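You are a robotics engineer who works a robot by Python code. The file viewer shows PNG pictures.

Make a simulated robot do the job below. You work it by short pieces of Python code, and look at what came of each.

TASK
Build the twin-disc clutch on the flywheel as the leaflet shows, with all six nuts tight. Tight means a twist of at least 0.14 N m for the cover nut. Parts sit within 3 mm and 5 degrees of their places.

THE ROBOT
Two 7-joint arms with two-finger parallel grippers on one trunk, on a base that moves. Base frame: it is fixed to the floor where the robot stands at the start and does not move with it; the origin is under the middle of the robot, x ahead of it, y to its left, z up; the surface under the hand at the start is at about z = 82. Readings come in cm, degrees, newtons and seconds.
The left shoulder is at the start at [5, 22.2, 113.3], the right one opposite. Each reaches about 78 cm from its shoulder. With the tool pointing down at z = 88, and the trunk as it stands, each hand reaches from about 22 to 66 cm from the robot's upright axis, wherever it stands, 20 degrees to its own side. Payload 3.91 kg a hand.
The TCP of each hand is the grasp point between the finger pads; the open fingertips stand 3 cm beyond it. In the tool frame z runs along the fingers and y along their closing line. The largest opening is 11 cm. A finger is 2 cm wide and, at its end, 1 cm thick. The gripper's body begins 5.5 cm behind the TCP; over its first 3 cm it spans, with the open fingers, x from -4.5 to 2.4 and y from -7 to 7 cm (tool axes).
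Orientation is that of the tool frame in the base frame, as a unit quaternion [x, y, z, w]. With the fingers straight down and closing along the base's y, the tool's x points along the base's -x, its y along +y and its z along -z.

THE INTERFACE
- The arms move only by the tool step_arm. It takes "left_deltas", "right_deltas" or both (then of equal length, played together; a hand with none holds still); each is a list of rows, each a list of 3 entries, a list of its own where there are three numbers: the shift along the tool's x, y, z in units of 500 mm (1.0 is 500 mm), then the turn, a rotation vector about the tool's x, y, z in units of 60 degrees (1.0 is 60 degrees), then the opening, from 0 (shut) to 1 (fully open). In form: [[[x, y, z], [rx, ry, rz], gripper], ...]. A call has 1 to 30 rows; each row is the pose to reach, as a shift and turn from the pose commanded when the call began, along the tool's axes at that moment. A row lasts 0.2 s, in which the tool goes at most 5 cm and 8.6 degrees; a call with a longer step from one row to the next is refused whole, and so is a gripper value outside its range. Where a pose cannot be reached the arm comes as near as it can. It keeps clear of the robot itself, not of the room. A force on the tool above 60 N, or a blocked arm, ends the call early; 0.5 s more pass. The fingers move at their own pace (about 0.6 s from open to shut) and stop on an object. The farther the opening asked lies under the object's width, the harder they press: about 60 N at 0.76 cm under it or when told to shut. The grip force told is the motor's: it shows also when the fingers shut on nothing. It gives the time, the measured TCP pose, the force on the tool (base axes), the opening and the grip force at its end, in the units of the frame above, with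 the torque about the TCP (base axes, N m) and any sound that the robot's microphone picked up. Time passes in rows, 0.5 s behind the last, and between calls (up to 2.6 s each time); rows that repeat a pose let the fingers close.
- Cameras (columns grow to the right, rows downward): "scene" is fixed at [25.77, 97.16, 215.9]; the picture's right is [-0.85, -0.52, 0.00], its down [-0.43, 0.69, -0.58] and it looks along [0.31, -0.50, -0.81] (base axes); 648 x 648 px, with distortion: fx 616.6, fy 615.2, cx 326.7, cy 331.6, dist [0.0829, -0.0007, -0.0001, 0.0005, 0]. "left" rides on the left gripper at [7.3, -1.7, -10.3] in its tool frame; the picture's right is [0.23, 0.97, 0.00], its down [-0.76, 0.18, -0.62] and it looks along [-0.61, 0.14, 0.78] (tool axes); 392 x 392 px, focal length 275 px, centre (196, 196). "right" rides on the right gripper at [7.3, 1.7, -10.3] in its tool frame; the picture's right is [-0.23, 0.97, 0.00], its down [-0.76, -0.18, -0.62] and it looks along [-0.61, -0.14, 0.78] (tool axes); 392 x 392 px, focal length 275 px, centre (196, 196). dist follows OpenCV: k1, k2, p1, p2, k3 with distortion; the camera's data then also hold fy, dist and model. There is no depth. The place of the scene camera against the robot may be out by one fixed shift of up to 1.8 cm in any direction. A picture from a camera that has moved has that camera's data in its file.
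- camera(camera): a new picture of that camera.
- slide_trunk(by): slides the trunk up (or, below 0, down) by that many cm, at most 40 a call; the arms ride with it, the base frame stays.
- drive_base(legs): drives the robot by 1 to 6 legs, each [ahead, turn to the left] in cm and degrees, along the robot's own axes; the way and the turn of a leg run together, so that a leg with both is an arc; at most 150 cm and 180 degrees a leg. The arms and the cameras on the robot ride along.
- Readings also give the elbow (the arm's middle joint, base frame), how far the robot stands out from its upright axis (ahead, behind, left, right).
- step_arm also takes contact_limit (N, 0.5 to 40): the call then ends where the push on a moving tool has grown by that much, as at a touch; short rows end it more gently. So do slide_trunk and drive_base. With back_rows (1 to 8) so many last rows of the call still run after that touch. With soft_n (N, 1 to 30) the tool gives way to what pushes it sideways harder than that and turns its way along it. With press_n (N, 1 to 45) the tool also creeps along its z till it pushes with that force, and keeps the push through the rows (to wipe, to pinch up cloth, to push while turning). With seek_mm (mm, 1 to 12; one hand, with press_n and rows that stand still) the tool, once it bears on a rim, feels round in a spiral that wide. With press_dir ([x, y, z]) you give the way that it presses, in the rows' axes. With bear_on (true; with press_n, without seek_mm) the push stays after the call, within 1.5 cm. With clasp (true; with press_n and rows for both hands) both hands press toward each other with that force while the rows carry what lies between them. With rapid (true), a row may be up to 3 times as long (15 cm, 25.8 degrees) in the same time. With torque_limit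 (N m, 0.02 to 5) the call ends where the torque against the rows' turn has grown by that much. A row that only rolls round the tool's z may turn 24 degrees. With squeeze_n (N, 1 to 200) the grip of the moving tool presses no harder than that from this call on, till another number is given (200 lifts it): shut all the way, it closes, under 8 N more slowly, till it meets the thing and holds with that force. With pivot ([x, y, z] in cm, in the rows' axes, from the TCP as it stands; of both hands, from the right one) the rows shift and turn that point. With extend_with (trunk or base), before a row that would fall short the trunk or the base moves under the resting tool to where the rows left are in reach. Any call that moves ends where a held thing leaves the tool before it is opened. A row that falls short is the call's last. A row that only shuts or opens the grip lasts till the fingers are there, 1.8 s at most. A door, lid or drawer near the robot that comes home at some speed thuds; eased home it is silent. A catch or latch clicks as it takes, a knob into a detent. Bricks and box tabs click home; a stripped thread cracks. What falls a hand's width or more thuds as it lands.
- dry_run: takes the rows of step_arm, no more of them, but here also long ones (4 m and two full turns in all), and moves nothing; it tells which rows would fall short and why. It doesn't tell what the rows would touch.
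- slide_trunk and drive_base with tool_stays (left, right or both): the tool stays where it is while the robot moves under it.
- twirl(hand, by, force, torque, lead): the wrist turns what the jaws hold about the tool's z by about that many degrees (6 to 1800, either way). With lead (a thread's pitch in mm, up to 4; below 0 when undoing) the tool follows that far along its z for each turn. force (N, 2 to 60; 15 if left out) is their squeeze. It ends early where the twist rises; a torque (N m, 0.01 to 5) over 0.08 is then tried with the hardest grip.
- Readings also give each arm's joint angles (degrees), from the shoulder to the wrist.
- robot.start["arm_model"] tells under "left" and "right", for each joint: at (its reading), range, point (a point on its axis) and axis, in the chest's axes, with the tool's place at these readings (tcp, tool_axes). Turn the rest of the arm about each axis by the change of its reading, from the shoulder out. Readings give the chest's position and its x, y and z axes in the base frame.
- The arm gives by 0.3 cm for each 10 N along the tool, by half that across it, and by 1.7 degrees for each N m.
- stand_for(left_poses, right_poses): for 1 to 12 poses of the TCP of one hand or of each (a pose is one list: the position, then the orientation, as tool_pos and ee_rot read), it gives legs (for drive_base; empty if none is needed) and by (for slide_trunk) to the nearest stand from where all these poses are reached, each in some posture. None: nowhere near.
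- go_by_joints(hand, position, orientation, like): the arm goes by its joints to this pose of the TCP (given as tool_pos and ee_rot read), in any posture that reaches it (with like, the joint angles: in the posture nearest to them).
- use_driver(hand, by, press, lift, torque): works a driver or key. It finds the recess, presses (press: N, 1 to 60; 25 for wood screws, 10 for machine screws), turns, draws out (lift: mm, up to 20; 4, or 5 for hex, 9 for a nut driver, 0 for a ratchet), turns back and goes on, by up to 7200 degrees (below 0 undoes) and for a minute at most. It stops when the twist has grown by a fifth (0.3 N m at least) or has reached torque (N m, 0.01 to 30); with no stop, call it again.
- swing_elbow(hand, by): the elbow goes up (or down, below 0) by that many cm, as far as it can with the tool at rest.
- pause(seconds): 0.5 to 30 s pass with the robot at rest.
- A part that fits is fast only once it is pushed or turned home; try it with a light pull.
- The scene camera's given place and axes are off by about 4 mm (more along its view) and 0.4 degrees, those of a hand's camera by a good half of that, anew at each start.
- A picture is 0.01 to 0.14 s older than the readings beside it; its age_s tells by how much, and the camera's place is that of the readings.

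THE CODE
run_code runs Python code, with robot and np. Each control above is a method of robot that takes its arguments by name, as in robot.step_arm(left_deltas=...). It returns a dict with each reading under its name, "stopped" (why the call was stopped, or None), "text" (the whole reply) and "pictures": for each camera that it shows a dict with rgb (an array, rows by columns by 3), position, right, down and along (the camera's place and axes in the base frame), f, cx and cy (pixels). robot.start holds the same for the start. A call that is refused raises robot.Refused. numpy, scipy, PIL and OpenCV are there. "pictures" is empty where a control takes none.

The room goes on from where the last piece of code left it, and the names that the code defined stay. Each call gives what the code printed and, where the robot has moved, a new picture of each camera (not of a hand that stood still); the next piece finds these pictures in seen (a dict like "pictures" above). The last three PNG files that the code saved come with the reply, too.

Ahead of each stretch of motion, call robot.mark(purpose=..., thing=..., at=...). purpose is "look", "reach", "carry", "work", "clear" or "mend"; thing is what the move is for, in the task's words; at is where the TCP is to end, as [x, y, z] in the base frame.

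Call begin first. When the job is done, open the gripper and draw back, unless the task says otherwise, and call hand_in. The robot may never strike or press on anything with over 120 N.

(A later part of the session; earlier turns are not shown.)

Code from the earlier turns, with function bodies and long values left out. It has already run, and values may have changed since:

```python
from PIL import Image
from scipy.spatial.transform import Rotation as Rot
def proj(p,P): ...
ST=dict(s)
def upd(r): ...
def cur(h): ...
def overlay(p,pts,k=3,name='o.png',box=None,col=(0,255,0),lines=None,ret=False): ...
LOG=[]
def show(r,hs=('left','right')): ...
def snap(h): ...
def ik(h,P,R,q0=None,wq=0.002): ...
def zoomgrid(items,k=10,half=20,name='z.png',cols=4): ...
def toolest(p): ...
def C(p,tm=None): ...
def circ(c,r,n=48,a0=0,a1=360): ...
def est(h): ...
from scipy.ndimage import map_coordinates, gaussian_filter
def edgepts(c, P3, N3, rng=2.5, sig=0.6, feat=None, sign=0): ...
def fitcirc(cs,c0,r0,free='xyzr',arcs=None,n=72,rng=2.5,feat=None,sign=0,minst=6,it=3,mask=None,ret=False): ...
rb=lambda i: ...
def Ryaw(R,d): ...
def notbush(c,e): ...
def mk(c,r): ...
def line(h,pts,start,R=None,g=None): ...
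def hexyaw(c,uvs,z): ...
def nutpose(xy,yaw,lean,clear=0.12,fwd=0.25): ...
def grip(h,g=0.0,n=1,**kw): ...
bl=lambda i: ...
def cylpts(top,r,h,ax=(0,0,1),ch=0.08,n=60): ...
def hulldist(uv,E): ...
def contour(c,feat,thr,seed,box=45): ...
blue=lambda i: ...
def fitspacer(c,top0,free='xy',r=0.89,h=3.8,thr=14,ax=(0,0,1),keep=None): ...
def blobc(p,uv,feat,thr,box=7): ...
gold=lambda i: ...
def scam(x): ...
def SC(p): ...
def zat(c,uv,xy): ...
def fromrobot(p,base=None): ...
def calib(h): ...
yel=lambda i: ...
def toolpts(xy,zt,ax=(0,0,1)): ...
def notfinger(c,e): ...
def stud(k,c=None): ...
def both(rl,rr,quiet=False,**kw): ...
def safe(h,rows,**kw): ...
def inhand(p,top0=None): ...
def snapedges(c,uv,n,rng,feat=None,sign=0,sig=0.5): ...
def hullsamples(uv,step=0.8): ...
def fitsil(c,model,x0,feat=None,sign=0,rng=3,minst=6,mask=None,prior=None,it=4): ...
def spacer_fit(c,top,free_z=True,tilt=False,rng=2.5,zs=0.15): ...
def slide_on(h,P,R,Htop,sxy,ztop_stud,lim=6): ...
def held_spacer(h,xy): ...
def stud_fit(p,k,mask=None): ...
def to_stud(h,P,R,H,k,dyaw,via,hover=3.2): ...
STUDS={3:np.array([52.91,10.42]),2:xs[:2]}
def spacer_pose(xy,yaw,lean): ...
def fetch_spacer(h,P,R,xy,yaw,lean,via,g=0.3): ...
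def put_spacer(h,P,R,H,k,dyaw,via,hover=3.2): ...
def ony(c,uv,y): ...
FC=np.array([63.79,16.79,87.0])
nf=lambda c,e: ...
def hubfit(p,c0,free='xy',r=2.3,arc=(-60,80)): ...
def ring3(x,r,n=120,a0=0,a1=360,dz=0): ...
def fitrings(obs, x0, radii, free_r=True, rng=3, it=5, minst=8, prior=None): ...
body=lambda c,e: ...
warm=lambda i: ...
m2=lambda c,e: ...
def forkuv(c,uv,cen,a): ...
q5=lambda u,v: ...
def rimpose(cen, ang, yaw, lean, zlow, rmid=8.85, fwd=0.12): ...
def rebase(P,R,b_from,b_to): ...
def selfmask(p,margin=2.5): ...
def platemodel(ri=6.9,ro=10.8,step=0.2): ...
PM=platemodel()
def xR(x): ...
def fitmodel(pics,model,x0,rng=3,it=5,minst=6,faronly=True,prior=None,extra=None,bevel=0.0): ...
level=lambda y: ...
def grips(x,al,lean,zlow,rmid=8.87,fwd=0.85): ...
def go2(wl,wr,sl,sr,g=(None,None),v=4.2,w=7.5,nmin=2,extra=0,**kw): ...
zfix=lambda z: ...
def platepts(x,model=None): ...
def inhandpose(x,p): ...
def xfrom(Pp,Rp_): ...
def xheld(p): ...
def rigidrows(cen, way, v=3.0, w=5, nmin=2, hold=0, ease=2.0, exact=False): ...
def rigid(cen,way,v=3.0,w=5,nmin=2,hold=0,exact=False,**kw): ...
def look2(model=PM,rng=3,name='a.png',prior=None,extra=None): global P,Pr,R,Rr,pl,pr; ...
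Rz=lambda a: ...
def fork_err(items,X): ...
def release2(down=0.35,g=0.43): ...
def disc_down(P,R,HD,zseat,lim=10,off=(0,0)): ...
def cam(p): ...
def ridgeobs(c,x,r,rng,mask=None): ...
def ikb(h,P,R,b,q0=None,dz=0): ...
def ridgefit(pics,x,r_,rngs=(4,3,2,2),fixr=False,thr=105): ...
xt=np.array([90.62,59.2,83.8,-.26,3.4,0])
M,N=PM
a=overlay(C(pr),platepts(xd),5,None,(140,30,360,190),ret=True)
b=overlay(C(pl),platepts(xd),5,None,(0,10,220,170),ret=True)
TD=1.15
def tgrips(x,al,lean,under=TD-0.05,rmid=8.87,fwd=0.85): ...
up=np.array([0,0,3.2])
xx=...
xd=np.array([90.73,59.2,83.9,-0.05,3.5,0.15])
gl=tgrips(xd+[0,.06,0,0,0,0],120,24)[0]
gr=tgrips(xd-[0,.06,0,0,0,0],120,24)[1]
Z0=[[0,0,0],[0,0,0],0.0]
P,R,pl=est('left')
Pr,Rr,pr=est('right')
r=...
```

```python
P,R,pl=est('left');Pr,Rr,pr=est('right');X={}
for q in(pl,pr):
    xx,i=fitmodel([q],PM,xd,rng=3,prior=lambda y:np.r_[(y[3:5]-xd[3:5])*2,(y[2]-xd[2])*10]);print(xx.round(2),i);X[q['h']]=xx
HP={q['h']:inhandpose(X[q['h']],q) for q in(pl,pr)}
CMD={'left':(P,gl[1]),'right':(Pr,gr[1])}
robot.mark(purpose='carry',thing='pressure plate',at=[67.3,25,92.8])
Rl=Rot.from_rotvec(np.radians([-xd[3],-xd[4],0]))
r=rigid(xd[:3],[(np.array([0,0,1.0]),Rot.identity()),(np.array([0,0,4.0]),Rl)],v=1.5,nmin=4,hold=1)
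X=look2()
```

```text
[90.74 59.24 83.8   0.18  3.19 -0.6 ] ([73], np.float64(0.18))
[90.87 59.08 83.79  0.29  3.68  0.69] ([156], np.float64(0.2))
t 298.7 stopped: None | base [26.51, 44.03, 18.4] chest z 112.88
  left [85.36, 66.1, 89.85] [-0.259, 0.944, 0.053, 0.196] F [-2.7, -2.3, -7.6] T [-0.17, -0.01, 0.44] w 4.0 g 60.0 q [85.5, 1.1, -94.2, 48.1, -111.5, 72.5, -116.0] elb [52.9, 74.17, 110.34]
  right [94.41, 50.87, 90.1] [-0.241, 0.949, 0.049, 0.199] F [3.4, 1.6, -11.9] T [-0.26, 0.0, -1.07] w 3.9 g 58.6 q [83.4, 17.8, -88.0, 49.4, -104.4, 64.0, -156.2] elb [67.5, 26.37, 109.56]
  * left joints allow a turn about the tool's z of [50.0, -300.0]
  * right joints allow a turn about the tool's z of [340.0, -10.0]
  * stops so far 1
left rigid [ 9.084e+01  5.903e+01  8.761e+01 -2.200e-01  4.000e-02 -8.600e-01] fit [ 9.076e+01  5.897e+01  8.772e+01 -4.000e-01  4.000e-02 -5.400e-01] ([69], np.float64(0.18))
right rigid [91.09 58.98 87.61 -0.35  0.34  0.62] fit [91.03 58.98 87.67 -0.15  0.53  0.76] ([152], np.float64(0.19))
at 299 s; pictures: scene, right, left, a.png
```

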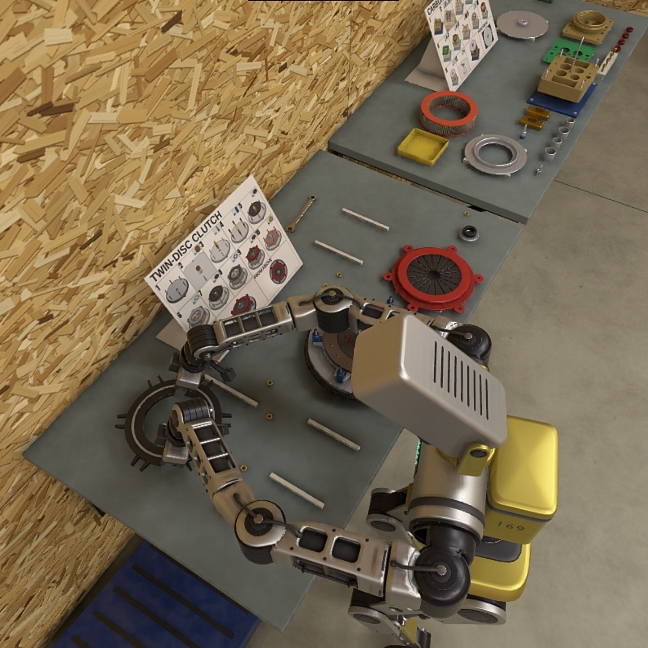

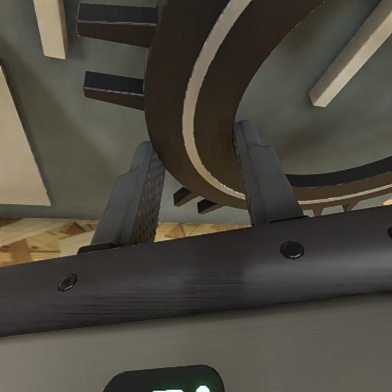

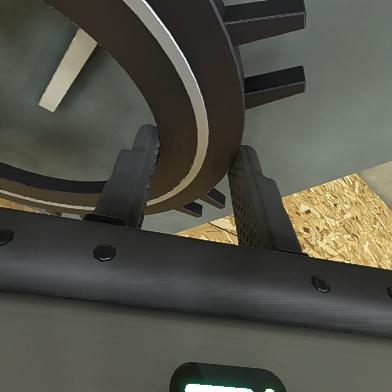

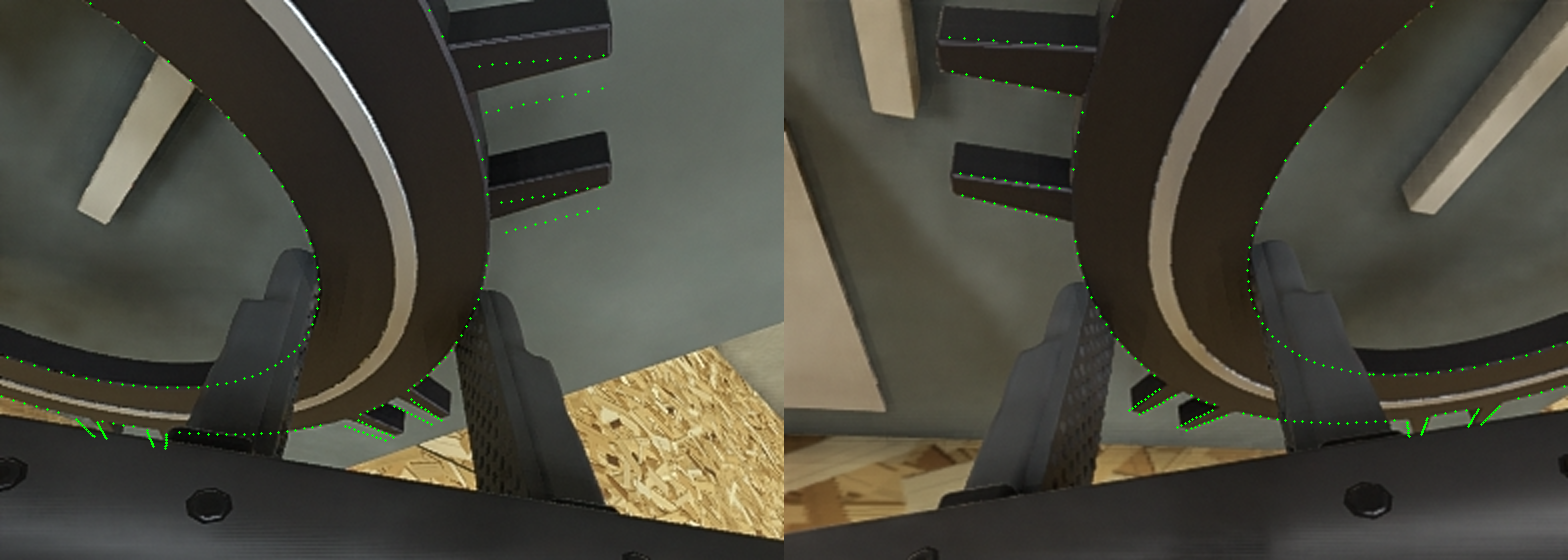

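```python
best=None
for yw in(0.8,1.5,2.2):
    xx,i=fitmodel([pl],PM,np.r_[90.9,59.0,87.7,0,0.2,yw],rng=6,it=7,prior=lambda y:np.r_[(y[3:5]-[0,.2])*1,(y[2]-87.68)*10]);print(xx.round(2),i)
    if best is None or i[0][0]>best[1]: best=(xx,i[0][0])
X['left']=best[0]
Image.fromarray(np.hstack([overlay(C(q),platepts(X[q['h']]),2,None,(0,0,392,280),ret=True) for q in (pl,pr)])).save('a.png')
```

```text
[91.13 59.24 87.19  1.3   0.85  2.88] ([149], np.float64(0.2))
[91.14 59.24 87.19  1.31  0.85  2.89] ([149], np.float64(0.19))
[91.14 59.24 87.19  1.31  0.85  2.89] ([149], np.float64(0.2))
at 299 s; pictures: a.png
```

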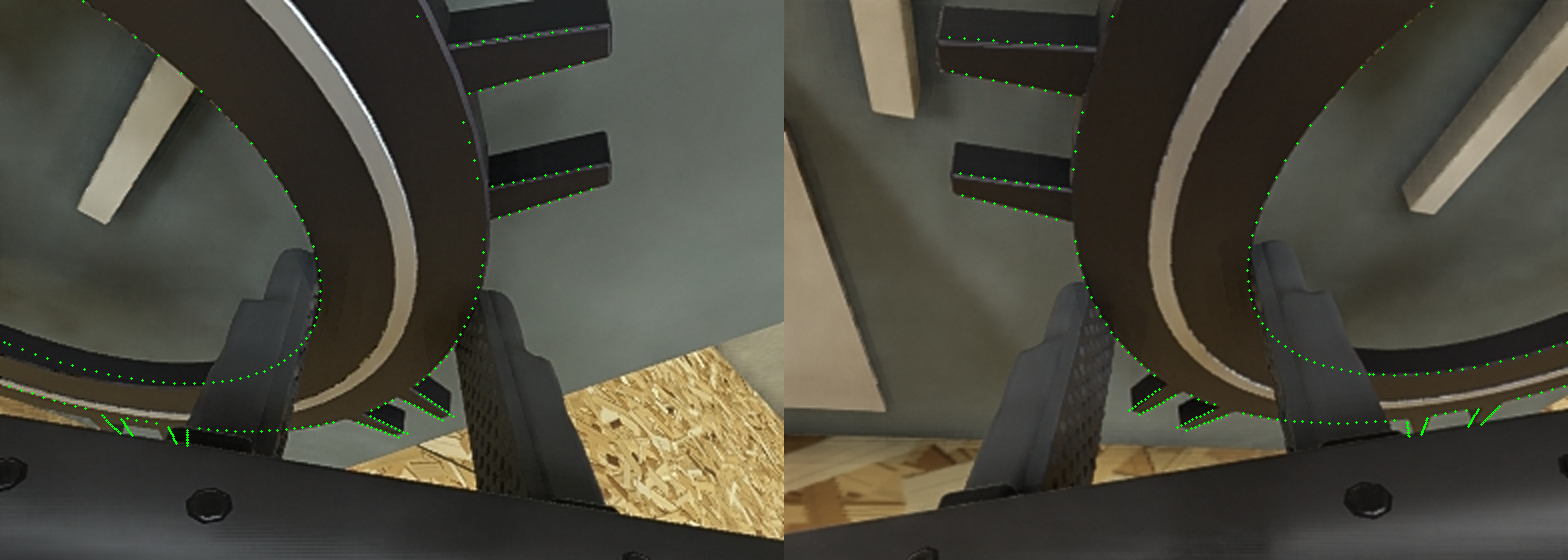

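```python
def darkmodel(dz,ri=6.9,ro=10.8,gap=0.98):
    M,N=platemodel(ri,ro);M=M.copy();f=np.hypot(M[:,0],M[:,1])>ro+0.15;M[f,2]=-dz;return M,N
pc,pd_=pl,pr
hl,hr=[p for p in LOG if p['h']=='left'][-4],[p for p in LOG if p['h']=='right'][-4];print(hl['P'],hr['P'])
for dz in(0,.1,.2,.3):
    Mo=darkmodel(dz);print('dz',dz)
    for q,x0 in((pc,[91,59.05,87.6,0,.3,1.5]),(pd_,[91,59.05,87.6,0,.3,1.0]),(hl,xd),(hr,xd)):
        xx,i=fitmodel([q],Mo,x0,rng=6,it=7);print('  ',q['h'],xx.round(2),i)
    xx,i=fitmodel([pc,pd_],Mo,[91,59.05,87.6,0,.3,1.3],rng=6,it=7);print('   both',xx.round(2),i)
zoomgrid([(pc,255,50),(pd_,140,50)],k=8,half=50,name='a.png')
```

```text
[85.17 66.34 89.43] [94.19 51.07 88.73]
dz 0
   left [91.14 59.24 87.18  1.31  0.86  2.89] ([149], np.float64(0.19))
   right [91.45 59.22 86.9  -2.94 -1.57 -0.53] ([156], np.float64(0.21))
   left [90.75 59.31 83.91 -0.16  3.41  0.99] ([190], np.float64(0.18))
   right [90.73 59.08 83.93  0.1   3.84 -0.66] ([173], np.float64(0.18))
   both [90.77 59.   87.64 -0.34  0.84  1.99] ([125, 109], np.float64(0.18))
dz 0.1
   left [91.25 59.29 86.95  2.57  1.46  2.96] ([159], np.float64(0.2))
   right [ 9.136e+01  5.919e+01  8.697e+01 -2.920e+00 -1.590e+00  1.000e-02] ([155], np.float64(0.2))
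   left [9.072e+01 5.927e+01 8.392e+01 8.000e-02 3.430e+00 5.500e-01] ([191], np.float64(0.08))
   right [ 9.069e+01  5.907e+01  8.394e+01  4.000e-02  3.720e+00 -2.100e-01] ([173], np.float64(0.16))
   both [90.87 58.95 87.69 -0.54  0.41  1.55] ([115, 162], np.float64(0.19))
dz 0.2
   left [91.05 59.14 87.24  1.67  0.93  1.95] ([152], np.float64(0.23))
   right [91.12 59.09 87.28 -2.02 -0.96  1.06] ([148], np.float64(0.22))
   left [90.69 59.24 83.92  0.31  3.41  0.12] ([192], np.float64(0.18))
   right [ 9.065e+01  5.906e+01  8.395e+01 -8.000e-02  3.560e+00  2.200e-01] ([175], np.float64(0.18))
   both [90.89 58.96 87.76 -0.47  0.47  1.62] ([115, 153], np.float64(0.18))
dz 0.3
   left [91.01 59.07 87.25  1.91  0.99  1.41] ([152], np.float64(0.32))
   right [90.19 58.8  87.55 -3.06 -2.08  0.97] ([107], np.float64(0.28))
   left [90.67 59.22 83.92  0.52  3.38 -0.29] ([188], np.float64(0.19))
   right [ 9.063e+01  5.906e+01  8.394e+01 -9.000e-02  3.380e+00  6.700e-01] ([172], np.float64(0.18))
   both [90.91 58.97 87.85 -0.48  0.37  1.56] ([97, 100], np.float64(0.08))
at 299 s; pictures: a.png
```

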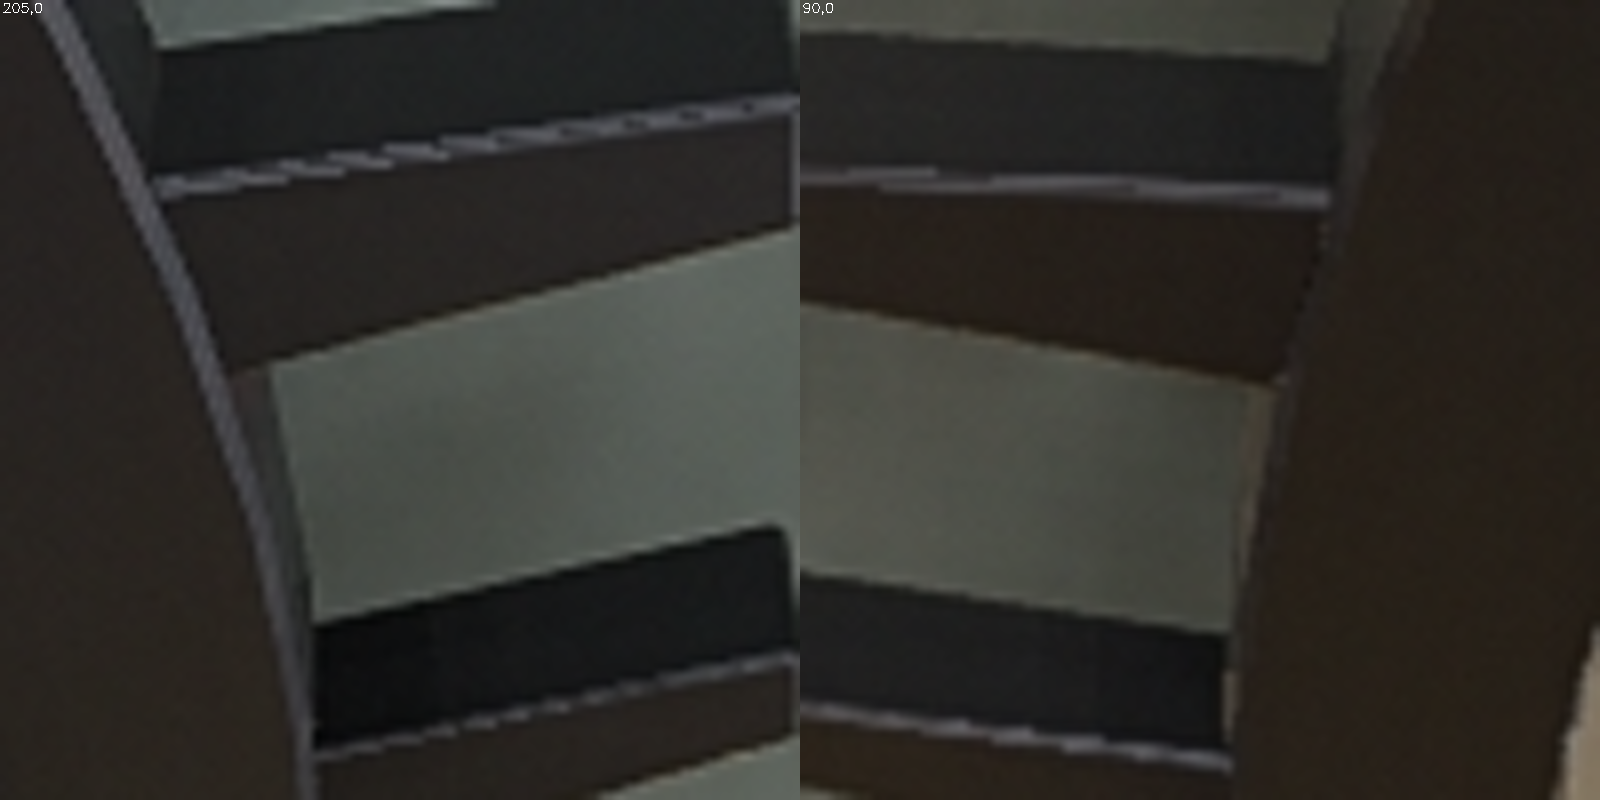

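```python
DM=darkmodel(0.2);xb=np.array([90.89,58.96,87.76,-0.47,0.47,1.6])
for q in(pc,pd_):
    xx,i=fitmodel([q],DM,xb,rng=4,it=6,prior=lambda y:np.r_[(y[3:5]-xb[3:5])*15,(y[2]-xb[2])*100]);print(xx.round(2),i);X[q['h']]=xx
HP={q['h']:inhandpose(X[q['h']],q) for q in(pc,pd_)}
b0=ST['robot x, y, heading']
tgt=fromrobot([47.0,0,100.2]);d=tgt-xb[:3];dR=Rot.from_euler('z',-7.6,degrees=True)*Rot.from_rotvec(np.radians([.47,-.47,0]))
r=rigid(xb[:3],[(d*[.3,.3,.55],Rot.from_euler('z',-2,degrees=True)),(d,dR)],v=3.0,hold=1)
X=look2(DM)
```

```text
[ 9.073e+01  5.895e+01  8.776e+01 -4.600e-01 -2.000e-02  9.000e-01] ([141], np.float64(0.17))
[90.84 58.93 87.76 -0.43  0.4   1.9 ] ([163], np.float64(0.16))
t 301.5 stopped: None | base [26.51, 44.03, 18.4] chest z 112.88
  left [66.45, 66.71, 102.18] [-0.198, 0.958, 0.04, 0.202] F [-1.7, -5.5, -7.8] T [-0.33, 0.27, 0.39] w 4.0 g 59.7 q [99.7, 32.5, -87.7, 112.1, -103.3, 91.4, -96.0] elb [43.93, 88.25, 117.31]
  right [73.46, 50.33, 102.42] [-0.177, 0.96, 0.042, 0.213] F [2.4, 4.3, -11.1] T [-0.07, -0.15, -1.16] w 3.9 g 57.5 q [97.4, 32.8, -85.3, 110.2, -105.3, 89.0, -105.6] elb [66.94, 18.61, 116.52]
  * left joints allow a turn about the tool's z of [70.0, -280.0]
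  * right joints allow a turn about the tool's z of [290.0, -60.0]
  * stops so far 1
left rigid [ 70.99  58.96 100.2   -0.38  -0.37  -6.44] fit [ 71.02  58.97 100.19  -0.41  -0.34  -6.28] ([142], np.float64(0.16))
right rigid [ 70.95  58.86 100.25   0.56  -0.67  -5.64] fit [ 70.9   58.83 100.27   0.37   0.26  -5.15] ([150], np.float64(0.17))
at 301 s; pictures: scene, right, left, a.png
```

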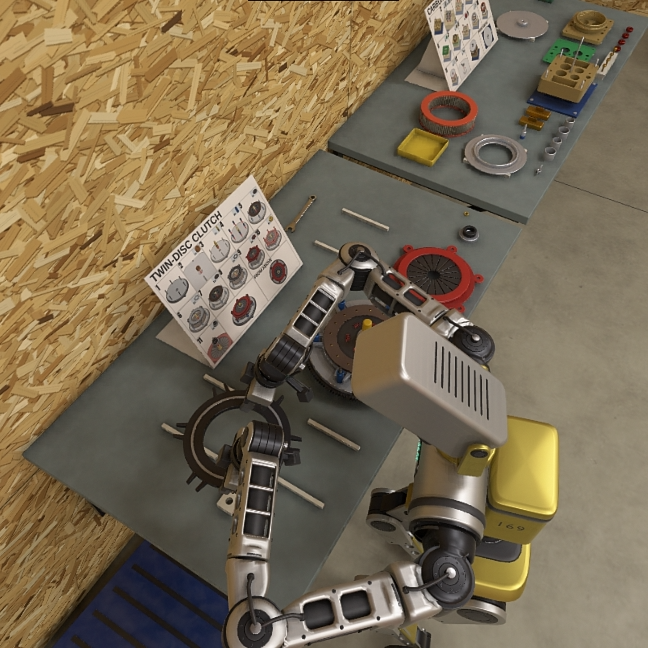

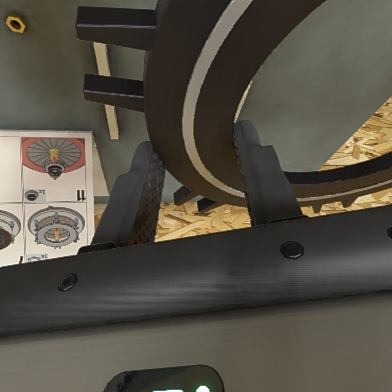

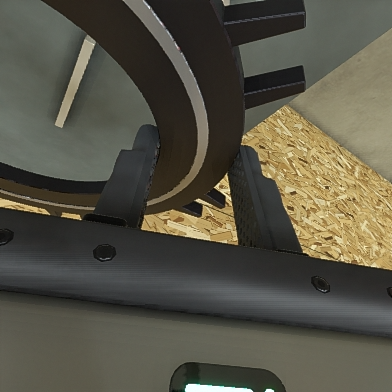

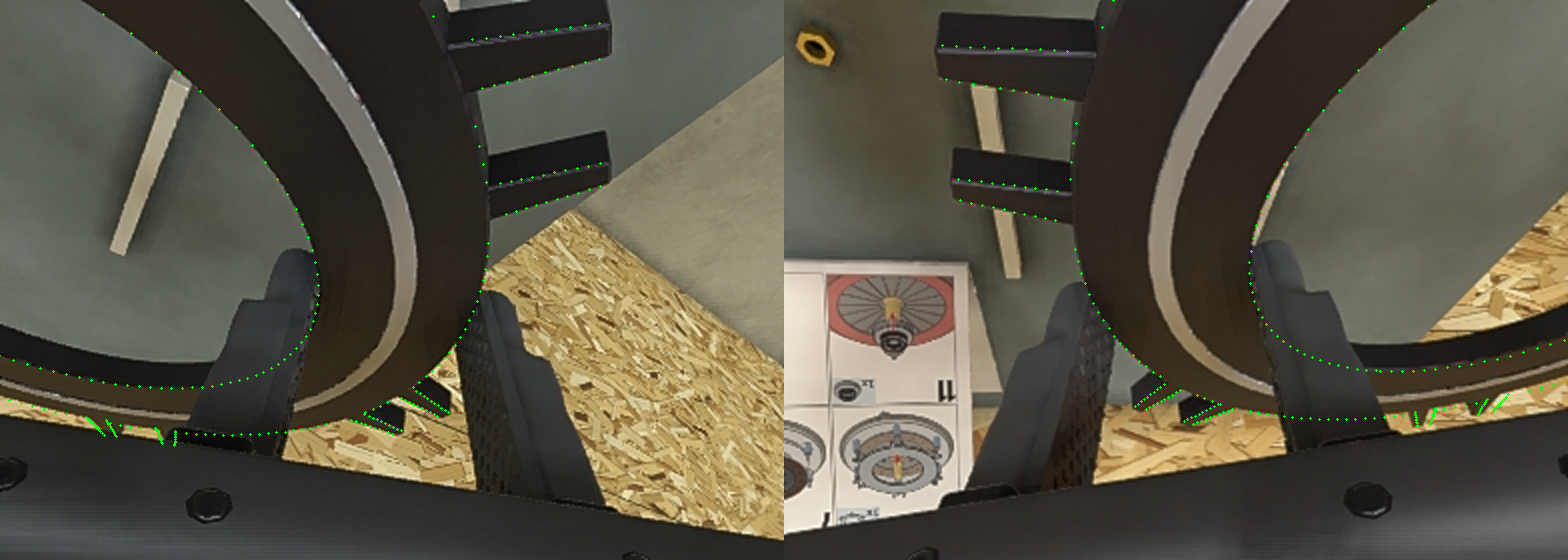

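```python
hd0=ST['robot x, y, heading'][2]
r=upd(robot.drive_base(legs=[[-1.0,-54]]));show(r)
dh=ST['robot x, y, heading'][2]-hd0
CMD={h:(cur(h)[0],Ryaw(CMD[h][1],dh)) for h in CMD}
X=look2(DM)
```

```text
t 304.4 stopped: None | base [25.37, 43.96, -35.0] chest z 112.77
  left [67.77, 25.4, 102.15] [0.255, 0.945, -0.056, 0.196] F [-6.6, -1.4, -7.8] T [0.0, 0.47, 0.47] w 4.0 g 59.7 q [99.7, 32.6, -87.6, 112.1, -103.1, 91.2, -96.3] elb [71.57, 56.34, 117.39]
  right [58.56, 9.95, 102.58] [0.275, 0.937, -0.057, 0.207] F [5.6, 1.9, -11.7] T [-0.25, -0.04, -1.21] w 3.89 g 57.5 q [97.4, 32.7, -85.2, 110.1, -105.2, 89.3, -105.3] elb [29.83, -3.66, 116.41]
  * stops so far 1
left rigid [ 64.18  17.14 100.23  -0.51   0.38 -60.01] fit [ 64.24  17.12 100.18  -0.3    0.5  -59.68] ([144], np.float64(0.19))
right rigid [ 6.4050e+01  1.6970e+01  1.0036e+02 -7.0000e-02 -6.9000e-01 -5.9210e+01] fit [ 6.3830e+01  1.7090e+01  1.0059e+02  1.5800e+00 -8.0000e-02 -5.8010e+01] ([149], np.float64(0.19))
at 304 s; pictures: scene, right, left, a.png
```

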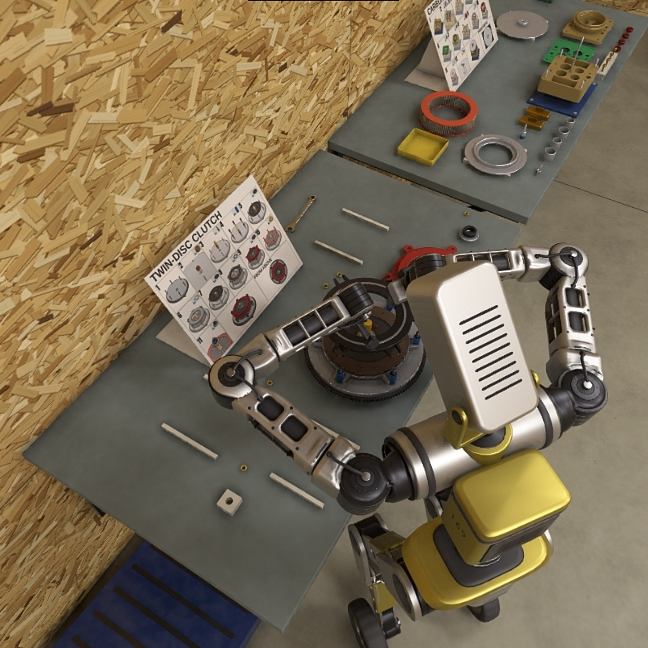

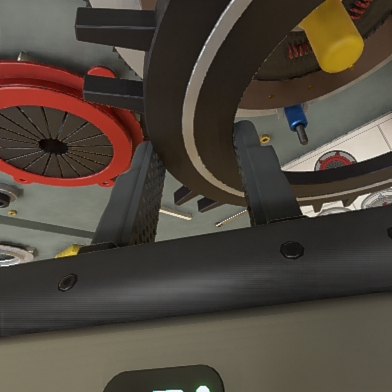

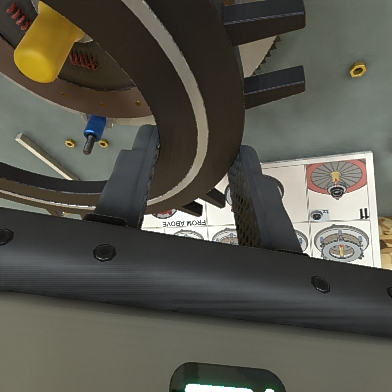

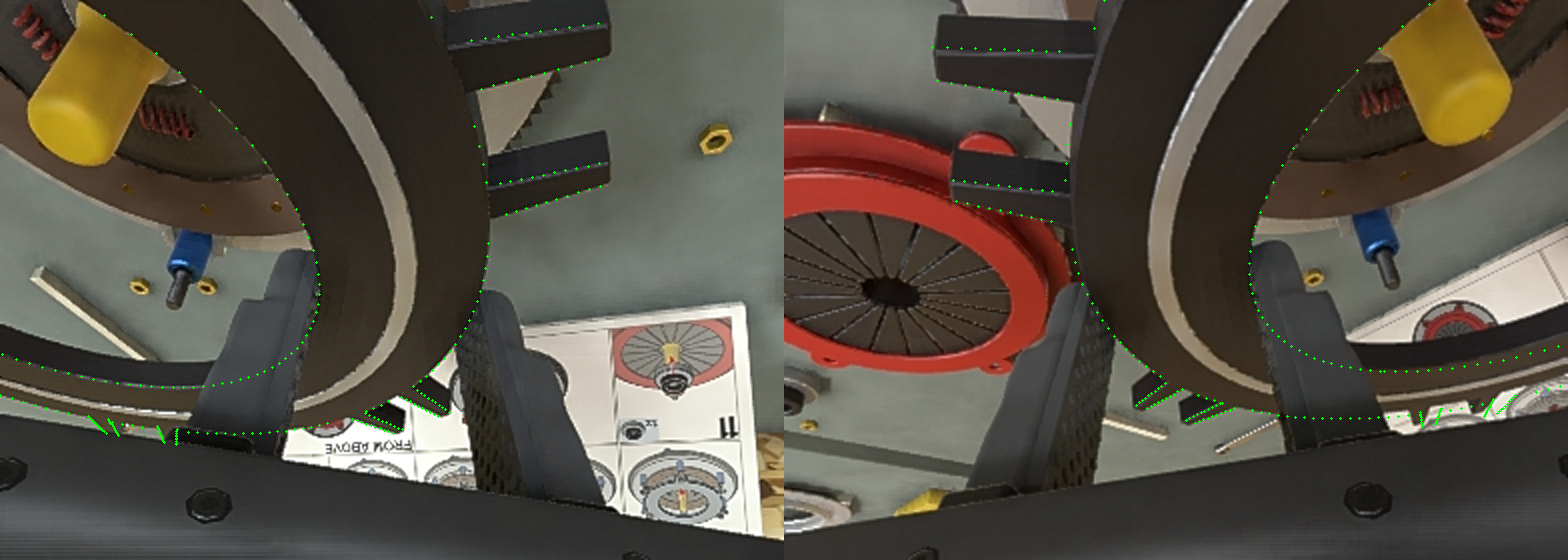

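```python
xc=np.array([64.12,17.07,100.3]);d=np.array([FC[0],FC[1],92.9])-xc;dR=Rot.from_euler('z',-0.6,degrees=True)
r=rigid(xc,[(d*[1,1,.3],dR),(d,dR)],v=1.8,hold=0,contact_limit=8)
X=look2(DM)
```

```text
t 307.9 stopped: None | base [25.37, 43.96, -35.0] chest z 112.77
  left [67.28, 25.06, 94.77] [0.252, 0.947, -0.052, 0.192] F [-1.6, 0.6, -10.1] T [0.25, 0.21, 0.6] w 4.0 g 60.2 q [91.9, 31.9, -93.2, 113.0, -112.5, 85.9, -92.4] elb [71.73, 55.37, 113.77]
  right [58.3, 9.56, 95.16] [0.291, 0.932, -0.062, 0.206] F [1.5, -0.8, -9.4] T [-0.12, -0.02, -0.82] w 3.75 g 50.1 q [89.8, 33.5, -90.8, 111.9, -114.9, 84.0, -100.5] elb [29.41, -3.93, 112.75]
  * left joints allow a turn about the tool's z of [80.0, -280.0]
  * right joints allow a turn about the tool's z of [300.0, -70.0]
  * stops so far 1
left rigid [ 6.380e+01  1.688e+01  9.277e+01 -6.000e-02  7.500e-01 -5.957e+01] fit [ 63.9   16.85  92.68   0.54   1.37 -59.1 ] ([144], np.float64(0.27))
right rigid [ 63.93  16.52  92.96  -0.16  -0.62 -61.15] fit [ 63.75  16.58  93.09   0.68  -1.21 -60.59] ([88], np.float64(0.27))
at 308 s; pictures: scene, right, left, a.png
```

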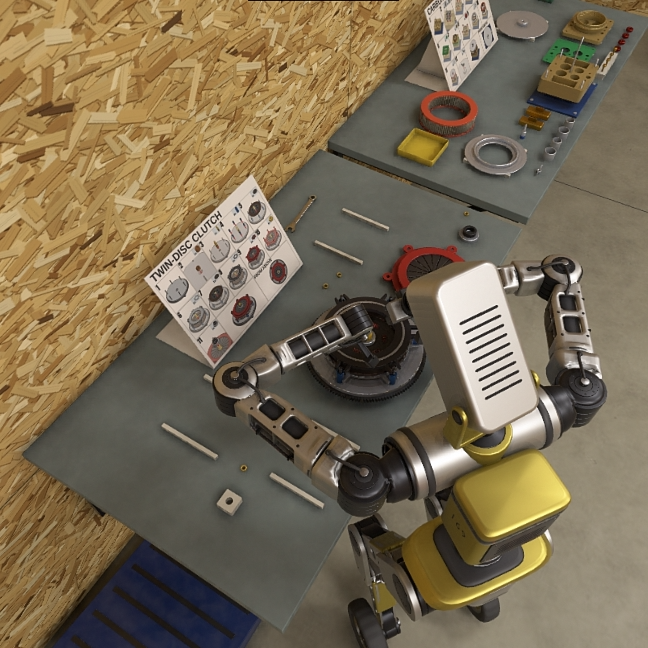

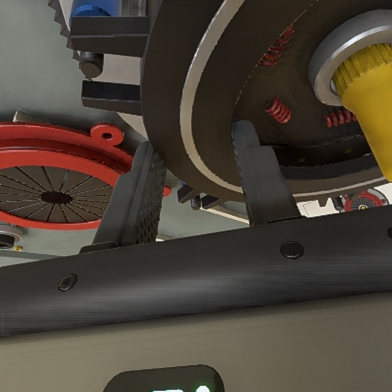

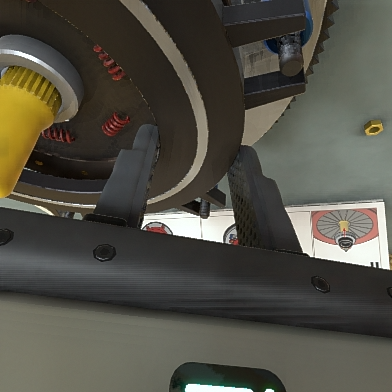

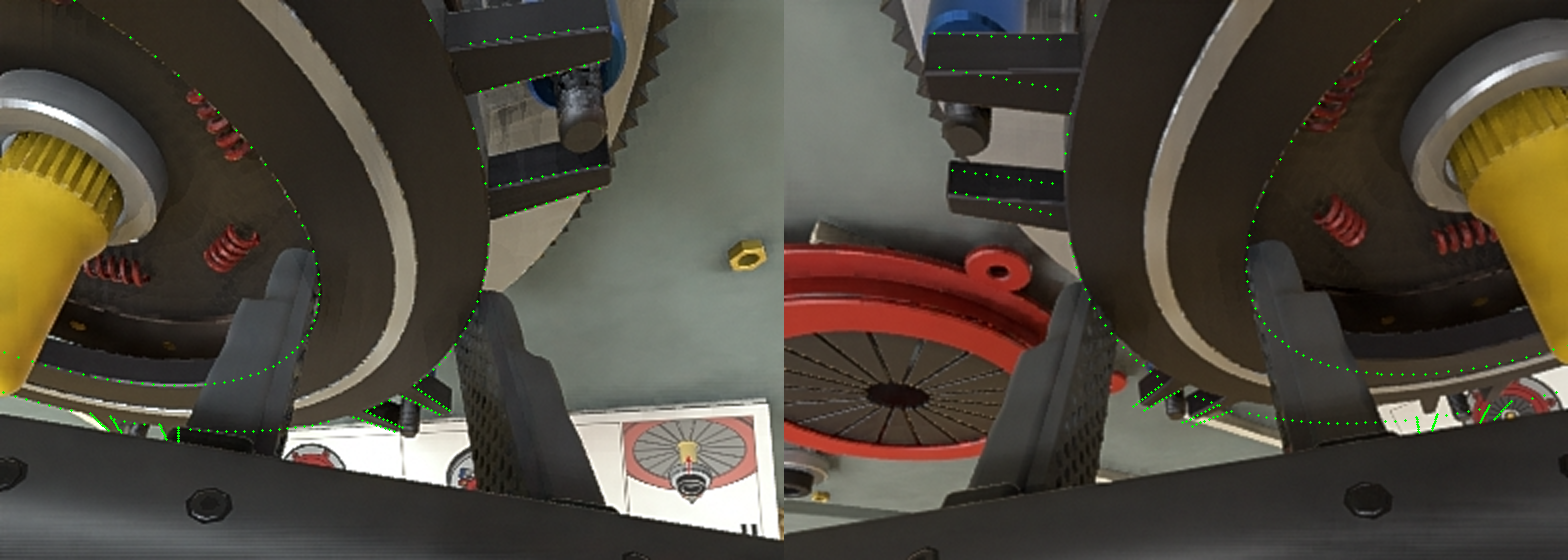

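```python
xl=X['left']
for z0 in(92.75,92.95):
  for yw in(-59.5,-58):
    xx,i=fitmodel([pr],DM,np.r_[63.8,16.8,z0,0,0,yw],rng=7,it=8,prior=lambda y:np.r_[(y[3:5])*2,(y[2]-z0)*30]);print(xx.round(2),i)
xx2,i=fitmodel([pl,pr],DM,np.r_[63.8,16.8,92.85,0,0,-59],rng=6,it=8);print('both',xx2.round(2),i)
Image.fromarray(np.hstack([overlay(C(pl),platepts(xx2,DM),2,None,(0,0,392,280),ret=True),overlay(C(pr),platepts(xx2,DM),2,None,(0,0,392,280),ret=True)])).save('a.png')
it=[]
for q,ks in((pl,(1,0)),(pr,(3,4))):
    for k in ks:
        s_=np.r_[STUDS[k],92.85];uv=proj(C(q),[s_])[0];print(q['h'],k,uv.round(1));it.append((q,*uv,proj(C(q),circ(s_,.38,24))))
zoomgrid(it,k=8,half=25,name='b.png')
```

```text
[ 63.52  16.92  92.76  -0.75   1.79 -59.95] ([131], np.float64(0.33))
[ 63.78  16.59  92.69   0.34   1.73 -58.71] ([166], np.float64(0.18))
[ 63.52  16.89  92.71  -0.84   1.57 -59.86] ([130], np.float64(0.23))
[ 63.68  16.67  92.87   1.08   1.45 -58.31] ([157], np.float64(0.18))
both [ 63.66  16.93  92.83  -0.3    1.75 -60.41] ([103, 127], np.float64(0.37))
left 1 [293.1  67.4]
left 0 [203.8 215.3]
right 3 [90.6 68.9]
right 4 [196.2 207.6]
at 308 s; pictures: a.png, b.png
```

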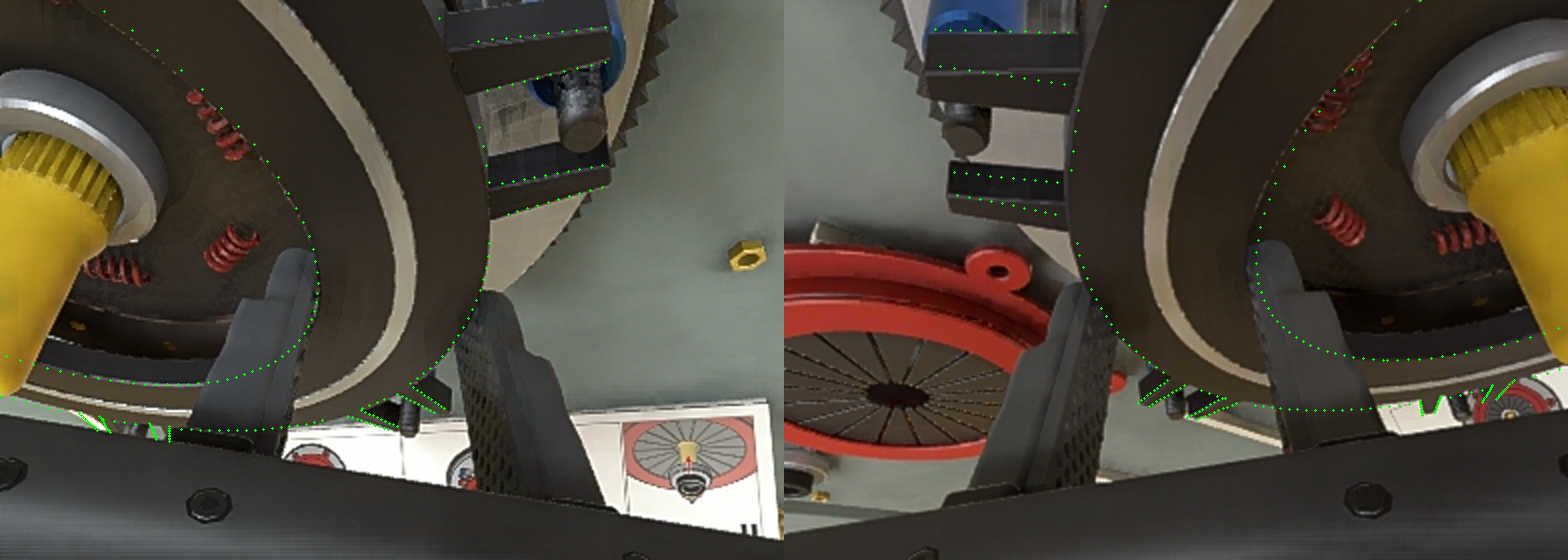

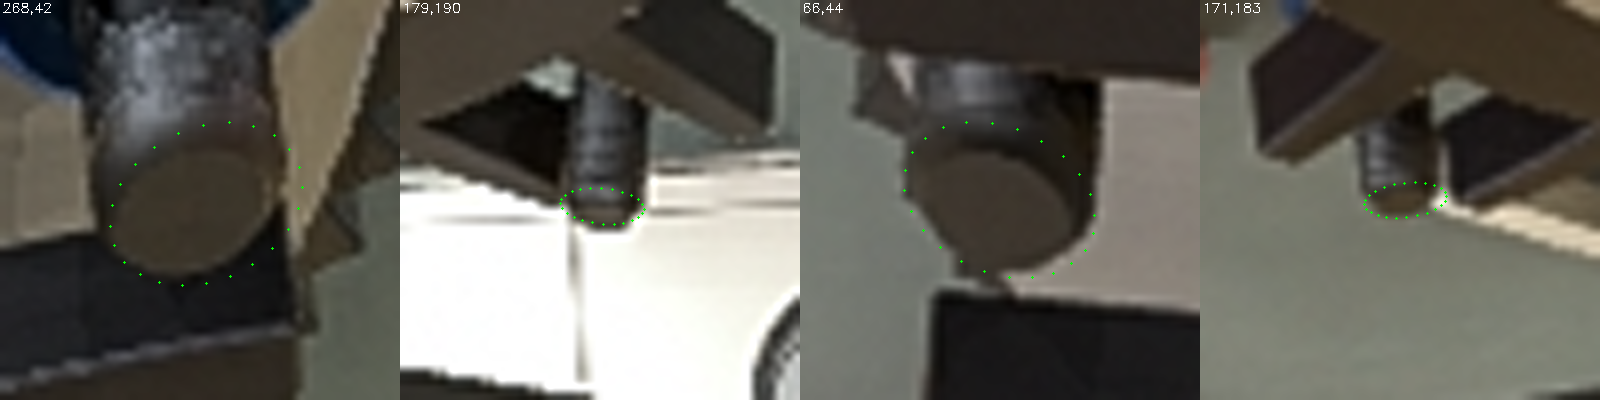

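```python
items=[(pl,1,(291.9,67.8),1),(pl,0,(204.2,216.2),.3),(pr,3,(89.7,69.4),1),(pr,4,(195.8,207.8),.3)]
for z0,tl in((92.72,(.45,1.5)),(92.85,(.4,1.0)),(92.85,(0,.5))):
    X={}
    for q,yw in((pl,-59.3),(pr,-58.5)):
        xx,i=fitmodel([q],DM,np.r_[63.82,16.72,z0,tl,yw],rng=6,it=8,prior=lambda y:np.r_[(y[3:5]-tl)*15,(y[2]-z0)*100]);print(xx.round(2),i);X[q['h']]=xx
    o=fork_err(items,X)
    if z0==92.72: Xa=dict(X)
Image.fromarray(np.hstack([overlay(C(q),platepts(Xa[q['h']],DM),2,None,(0,0,392,280),ret=True) for q in (pl,pr)])).save('a.png')
```

```text
[ 63.87  16.86  92.72   0.46   1.5  -59.2 ] ([144], np.float64(0.28))
[ 63.76  16.6   92.72   0.44   1.78 -58.72] ([169], np.float64(0.17))
left 1 u 12.54 v -0.13 [63.82 29.41] [63.796 29.442]
left 0 u 12.62 v -0.23 [74.82 23.13] [74.612 23.161]
right 3 u 12.52 v -0.30 [52.9  10.36] [52.91 10.42]
right 4 u 12.55 v -0.14 [63.9   4.06] [63.853  4.148]
move plate by [-0.061  0.055 -0.945] res [-0.01  0.01  0.03 -0.03  0.01  0.   -0.04 -0.02]
[ 63.91  16.84  92.68   0.52   1.36 -59.09] ([143], np.float64(0.28))
[ 63.78  16.6   92.7    0.39   1.74 -58.71] ([169], np.float64(0.18))
left 1 u 12.56 v -0.12 [63.82 29.41] [63.796 29.442]
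left 0 u 12.59 v -0.22 [74.82 23.13] [74.612 23.161]
right 3 u 12.53 v -0.32 [52.9  10.36] [52.91 10.42]
right 4 u 12.54 v -0.16 [63.9   4.06] [63.853  4.148]
move plate by [-0.078  0.066 -0.95 ] res [-0.01  0.    0.03 -0.02  0.01  0.   -0.04 -0.02]
[ 6.380e+01  1.689e+01  9.285e+01 -1.000e-02  1.810e+00 -5.943e+01] ([127], np.float64(0.18))
[ 63.78  16.59  92.68   0.33   1.73 -58.7 ] ([166], np.float64(0.17))
left 1 u 12.52 v -0.15 [63.82 29.41] [63.796 29.442]
left 0 u 12.67 v -0.24 [74.82 23.13] [74.612 23.161]
right 3 u 12.54 v -0.32 [52.9  10.36] [52.91 10.42]
right 4 u 12.54 v -0.17 [63.9   4.06] [63.853  4.148]
move plate by [-0.069  0.043 -1.073] res [-0.01  0.02  0.02 -0.04  0.02  0.   -0.04 -0.01]
at 308 s; pictures: a.png
```

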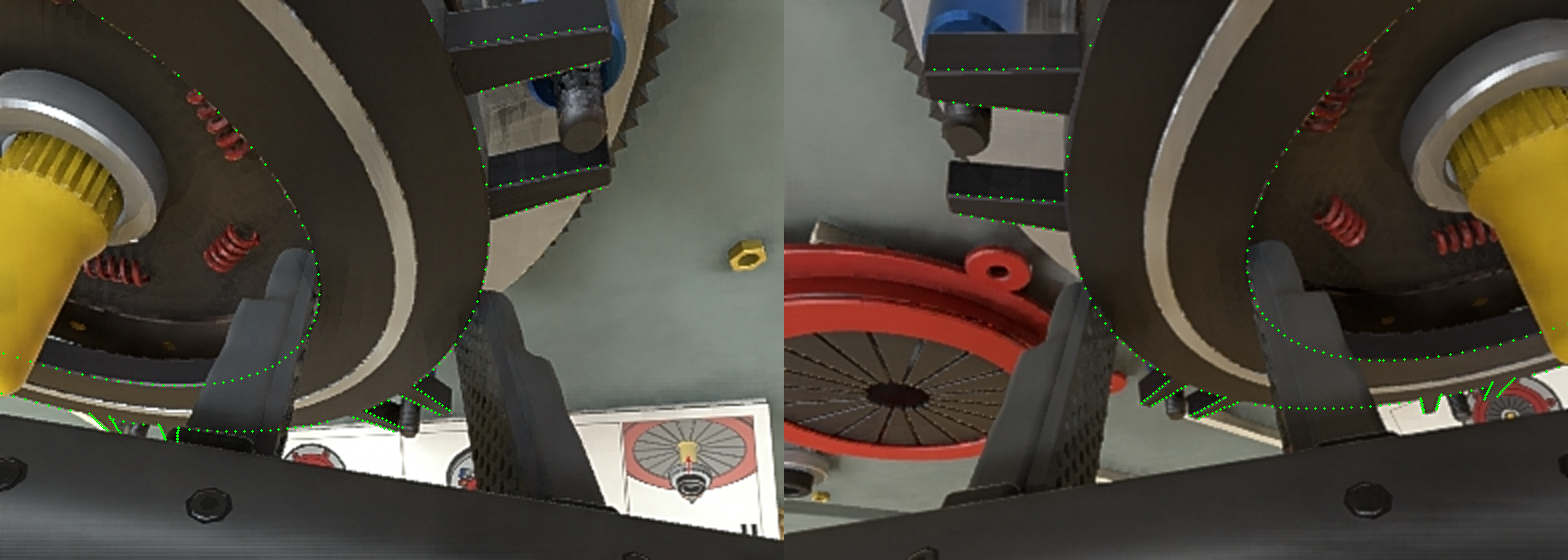

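```python
cen=np.array([63.82,16.73,92.3]);dR=Rot.from_euler('z',-0.97,degrees=True)*Rot.from_rotvec(np.radians([-.45,-1.55,0]));d=np.array([-.07,.055,0])
way=[(d*.6+[0,0,-.05],Rot.from_rotvec(dR.as_rotvec()*.6))]+[(d+[0,0,-z],dR) for z in (.15,.35,.6,.85,1.1,1.35,1.6,1.85,2.1,2.3,2.5)]
r=rigid(cen,way,exact=True,contact_limit=7)
HP={q['h']:inhandpose(Xa[q['h']],q) for q in(pl,pr)}
X=look2(DM)
```

```text
t 311.0 stopped: stopped in row 12 (left hand): the force on the tool changed by as much as was asked; the commanded pose now lies on the row's line, as far along as the tool got | base [25.37, 43.96, -35.0] chest z 112.75
  left [67.25, 25.24, 92.84] [0.259, 0.941, -0.055, 0.21] F [0.3, -0.7, -6.4] T [-0.06, 0.04, 0.65] w 4.0 g 60.2 q [90.0, 31.9, -95.5, 114.3, -117.5, 84.5, -90.9] elb [71.67, 55.53, 112.78]
  right [58.15, 9.95, 93.01] [0.294, 0.927, -0.062, 0.222] F [0.2, 0.3, -7.2] T [0.03, -0.08, -0.82] w 3.75 g 50.3 q [87.3, 34.1, -92.6, 113.8, -120.1, 82.0, -97.5] elb [29.32, -4.09, 111.72]
  * left joints allow a turn about the tool's z of [90.0, -290.0]
  * right joints allow a turn about the tool's z of [310.0, -80.0]
  * stops so far 1
  * stopped in row 12 (left hand) the force on the tool changed by as much as was asked; the commanded pose now lies on the row's line, as far along as the tool got
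left rigid [ 63.77  17.04  90.81  -0.23  -0.56 -60.04] fit [ 63.75  17.02  90.82   0.    -0.33 -59.87] ([139], np.float64(0.2))
right rigid [ 6.369e+01  1.678e+01  9.069e+01 -8.000e-02 -1.200e-01 -5.917e+01] fit [ 63.69  16.8   90.67  -0.21  -0.   -59.17] ([169], np.float64(0.21))
at 311 s; pictures: scene, right, left, a.png
```

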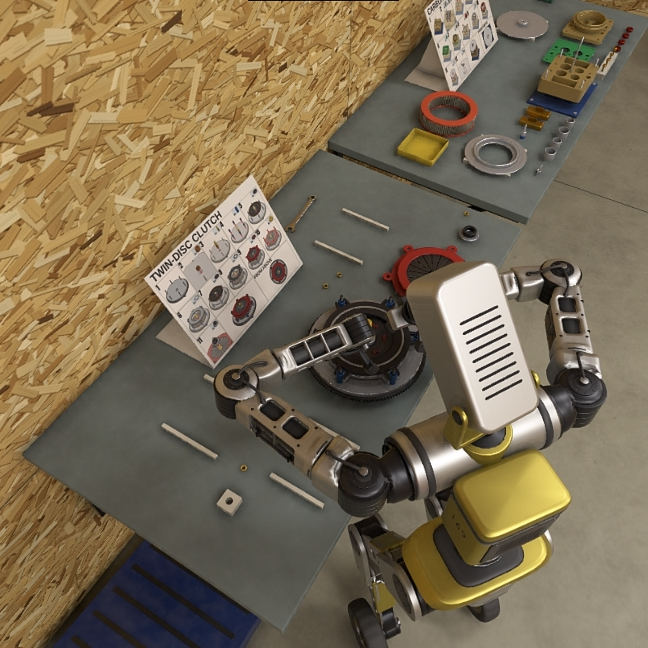

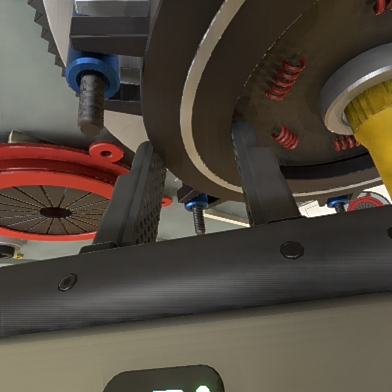

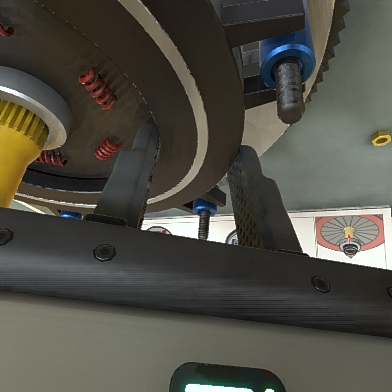

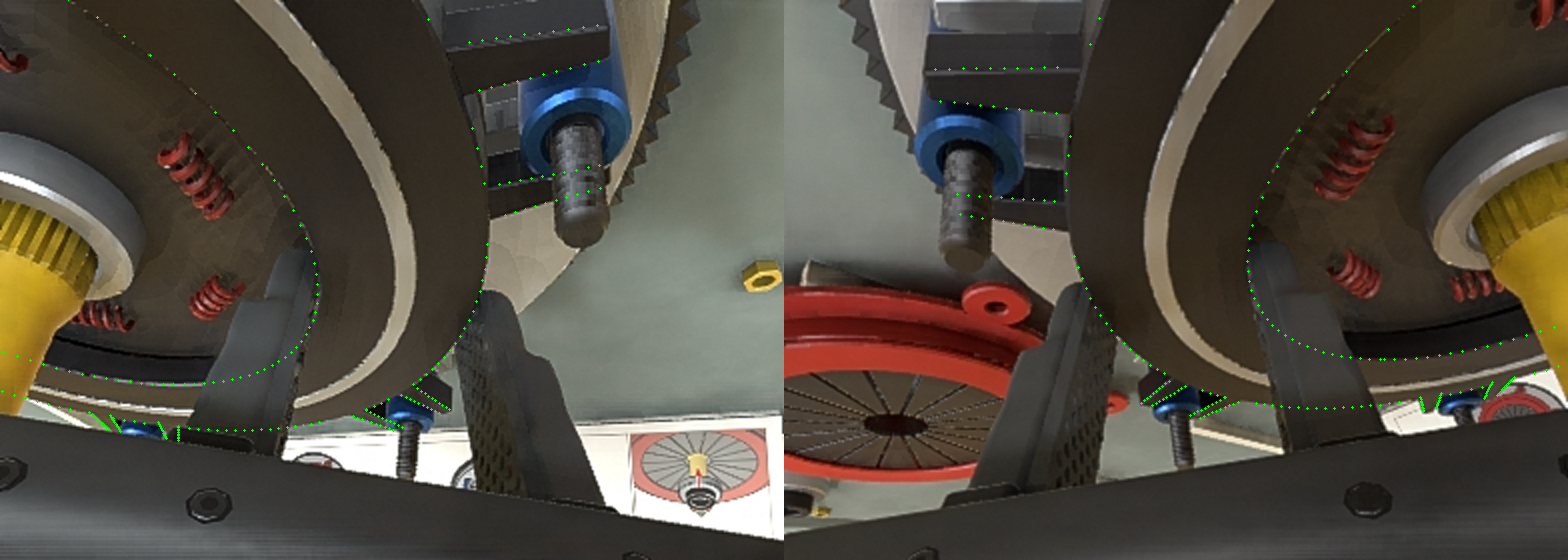

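```python
robot.mark(purpose='clear',thing='pressure plate',at=[67.2,25.2,102.5])
rows={}
for h in('left','right'):
    P0,R0=CMD[h]
    rows[h]=line(h,[P0-[0,0,.2],P0-[0,0,.35]],(P0,R0))+line(h,[P0+[0,0,z] for z in(-.2,0,1.2,4,7.5,9.8,10.3)],(P0,R0),g=0.44)
r=both(rows['left'],rows['right'])
P,R,pl=est('left');Pr,Rr,pr=est('right');sc=snap('scene')
xx,i=fitmodel([pl,pr],DM,np.r_[FC[:2],90.7,0,0,0],rng=3);print(xx,i)
Image.fromarray(np.hstack([overlay(C(q),platepts(xx,DM),2,None,(0,0,392,280),ret=True) for q in (pl,pr)])).save('a.png')
```

```text
t 313.1 stopped: None | base [25.37, 43.96, -35.0] chest z 112.88
  left [67.14, 25.24, 103.23] [0.268, 0.938, -0.057, 0.211] F [0.3, -0.5, 0.7] T [-0.04, -0.01, 0.02] w 4.81 g 0.0 q [100.1, 31.9, -86.6, 112.7, -103.8, 92.3, -96.8] elb [71.16, 55.62, 117.59]
  right [57.64, 10.1, 103.13] [0.286, 0.93, -0.061, 0.222] F [0.2, 0.2, -0.3] T [-0.03, -0.01, 0.0] w 4.88 g 0.0 q [97.6, 33.9, -84.1, 112.8, -106.1, 90.4, -102.7] elb [28.53, -4.28, 116.44]
  * left joints allow a turn about the tool's z of [70.0, -280.0]
  * right joints allow a turn about the tool's z of [280.0, -70.0]
  * stops so far 1
[63.585 17.044 91.461  1.627  2.713 -0.117] ([130, 160], np.float64(0.29))
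at 313 s; pictures: scene, right, left, a.png
```

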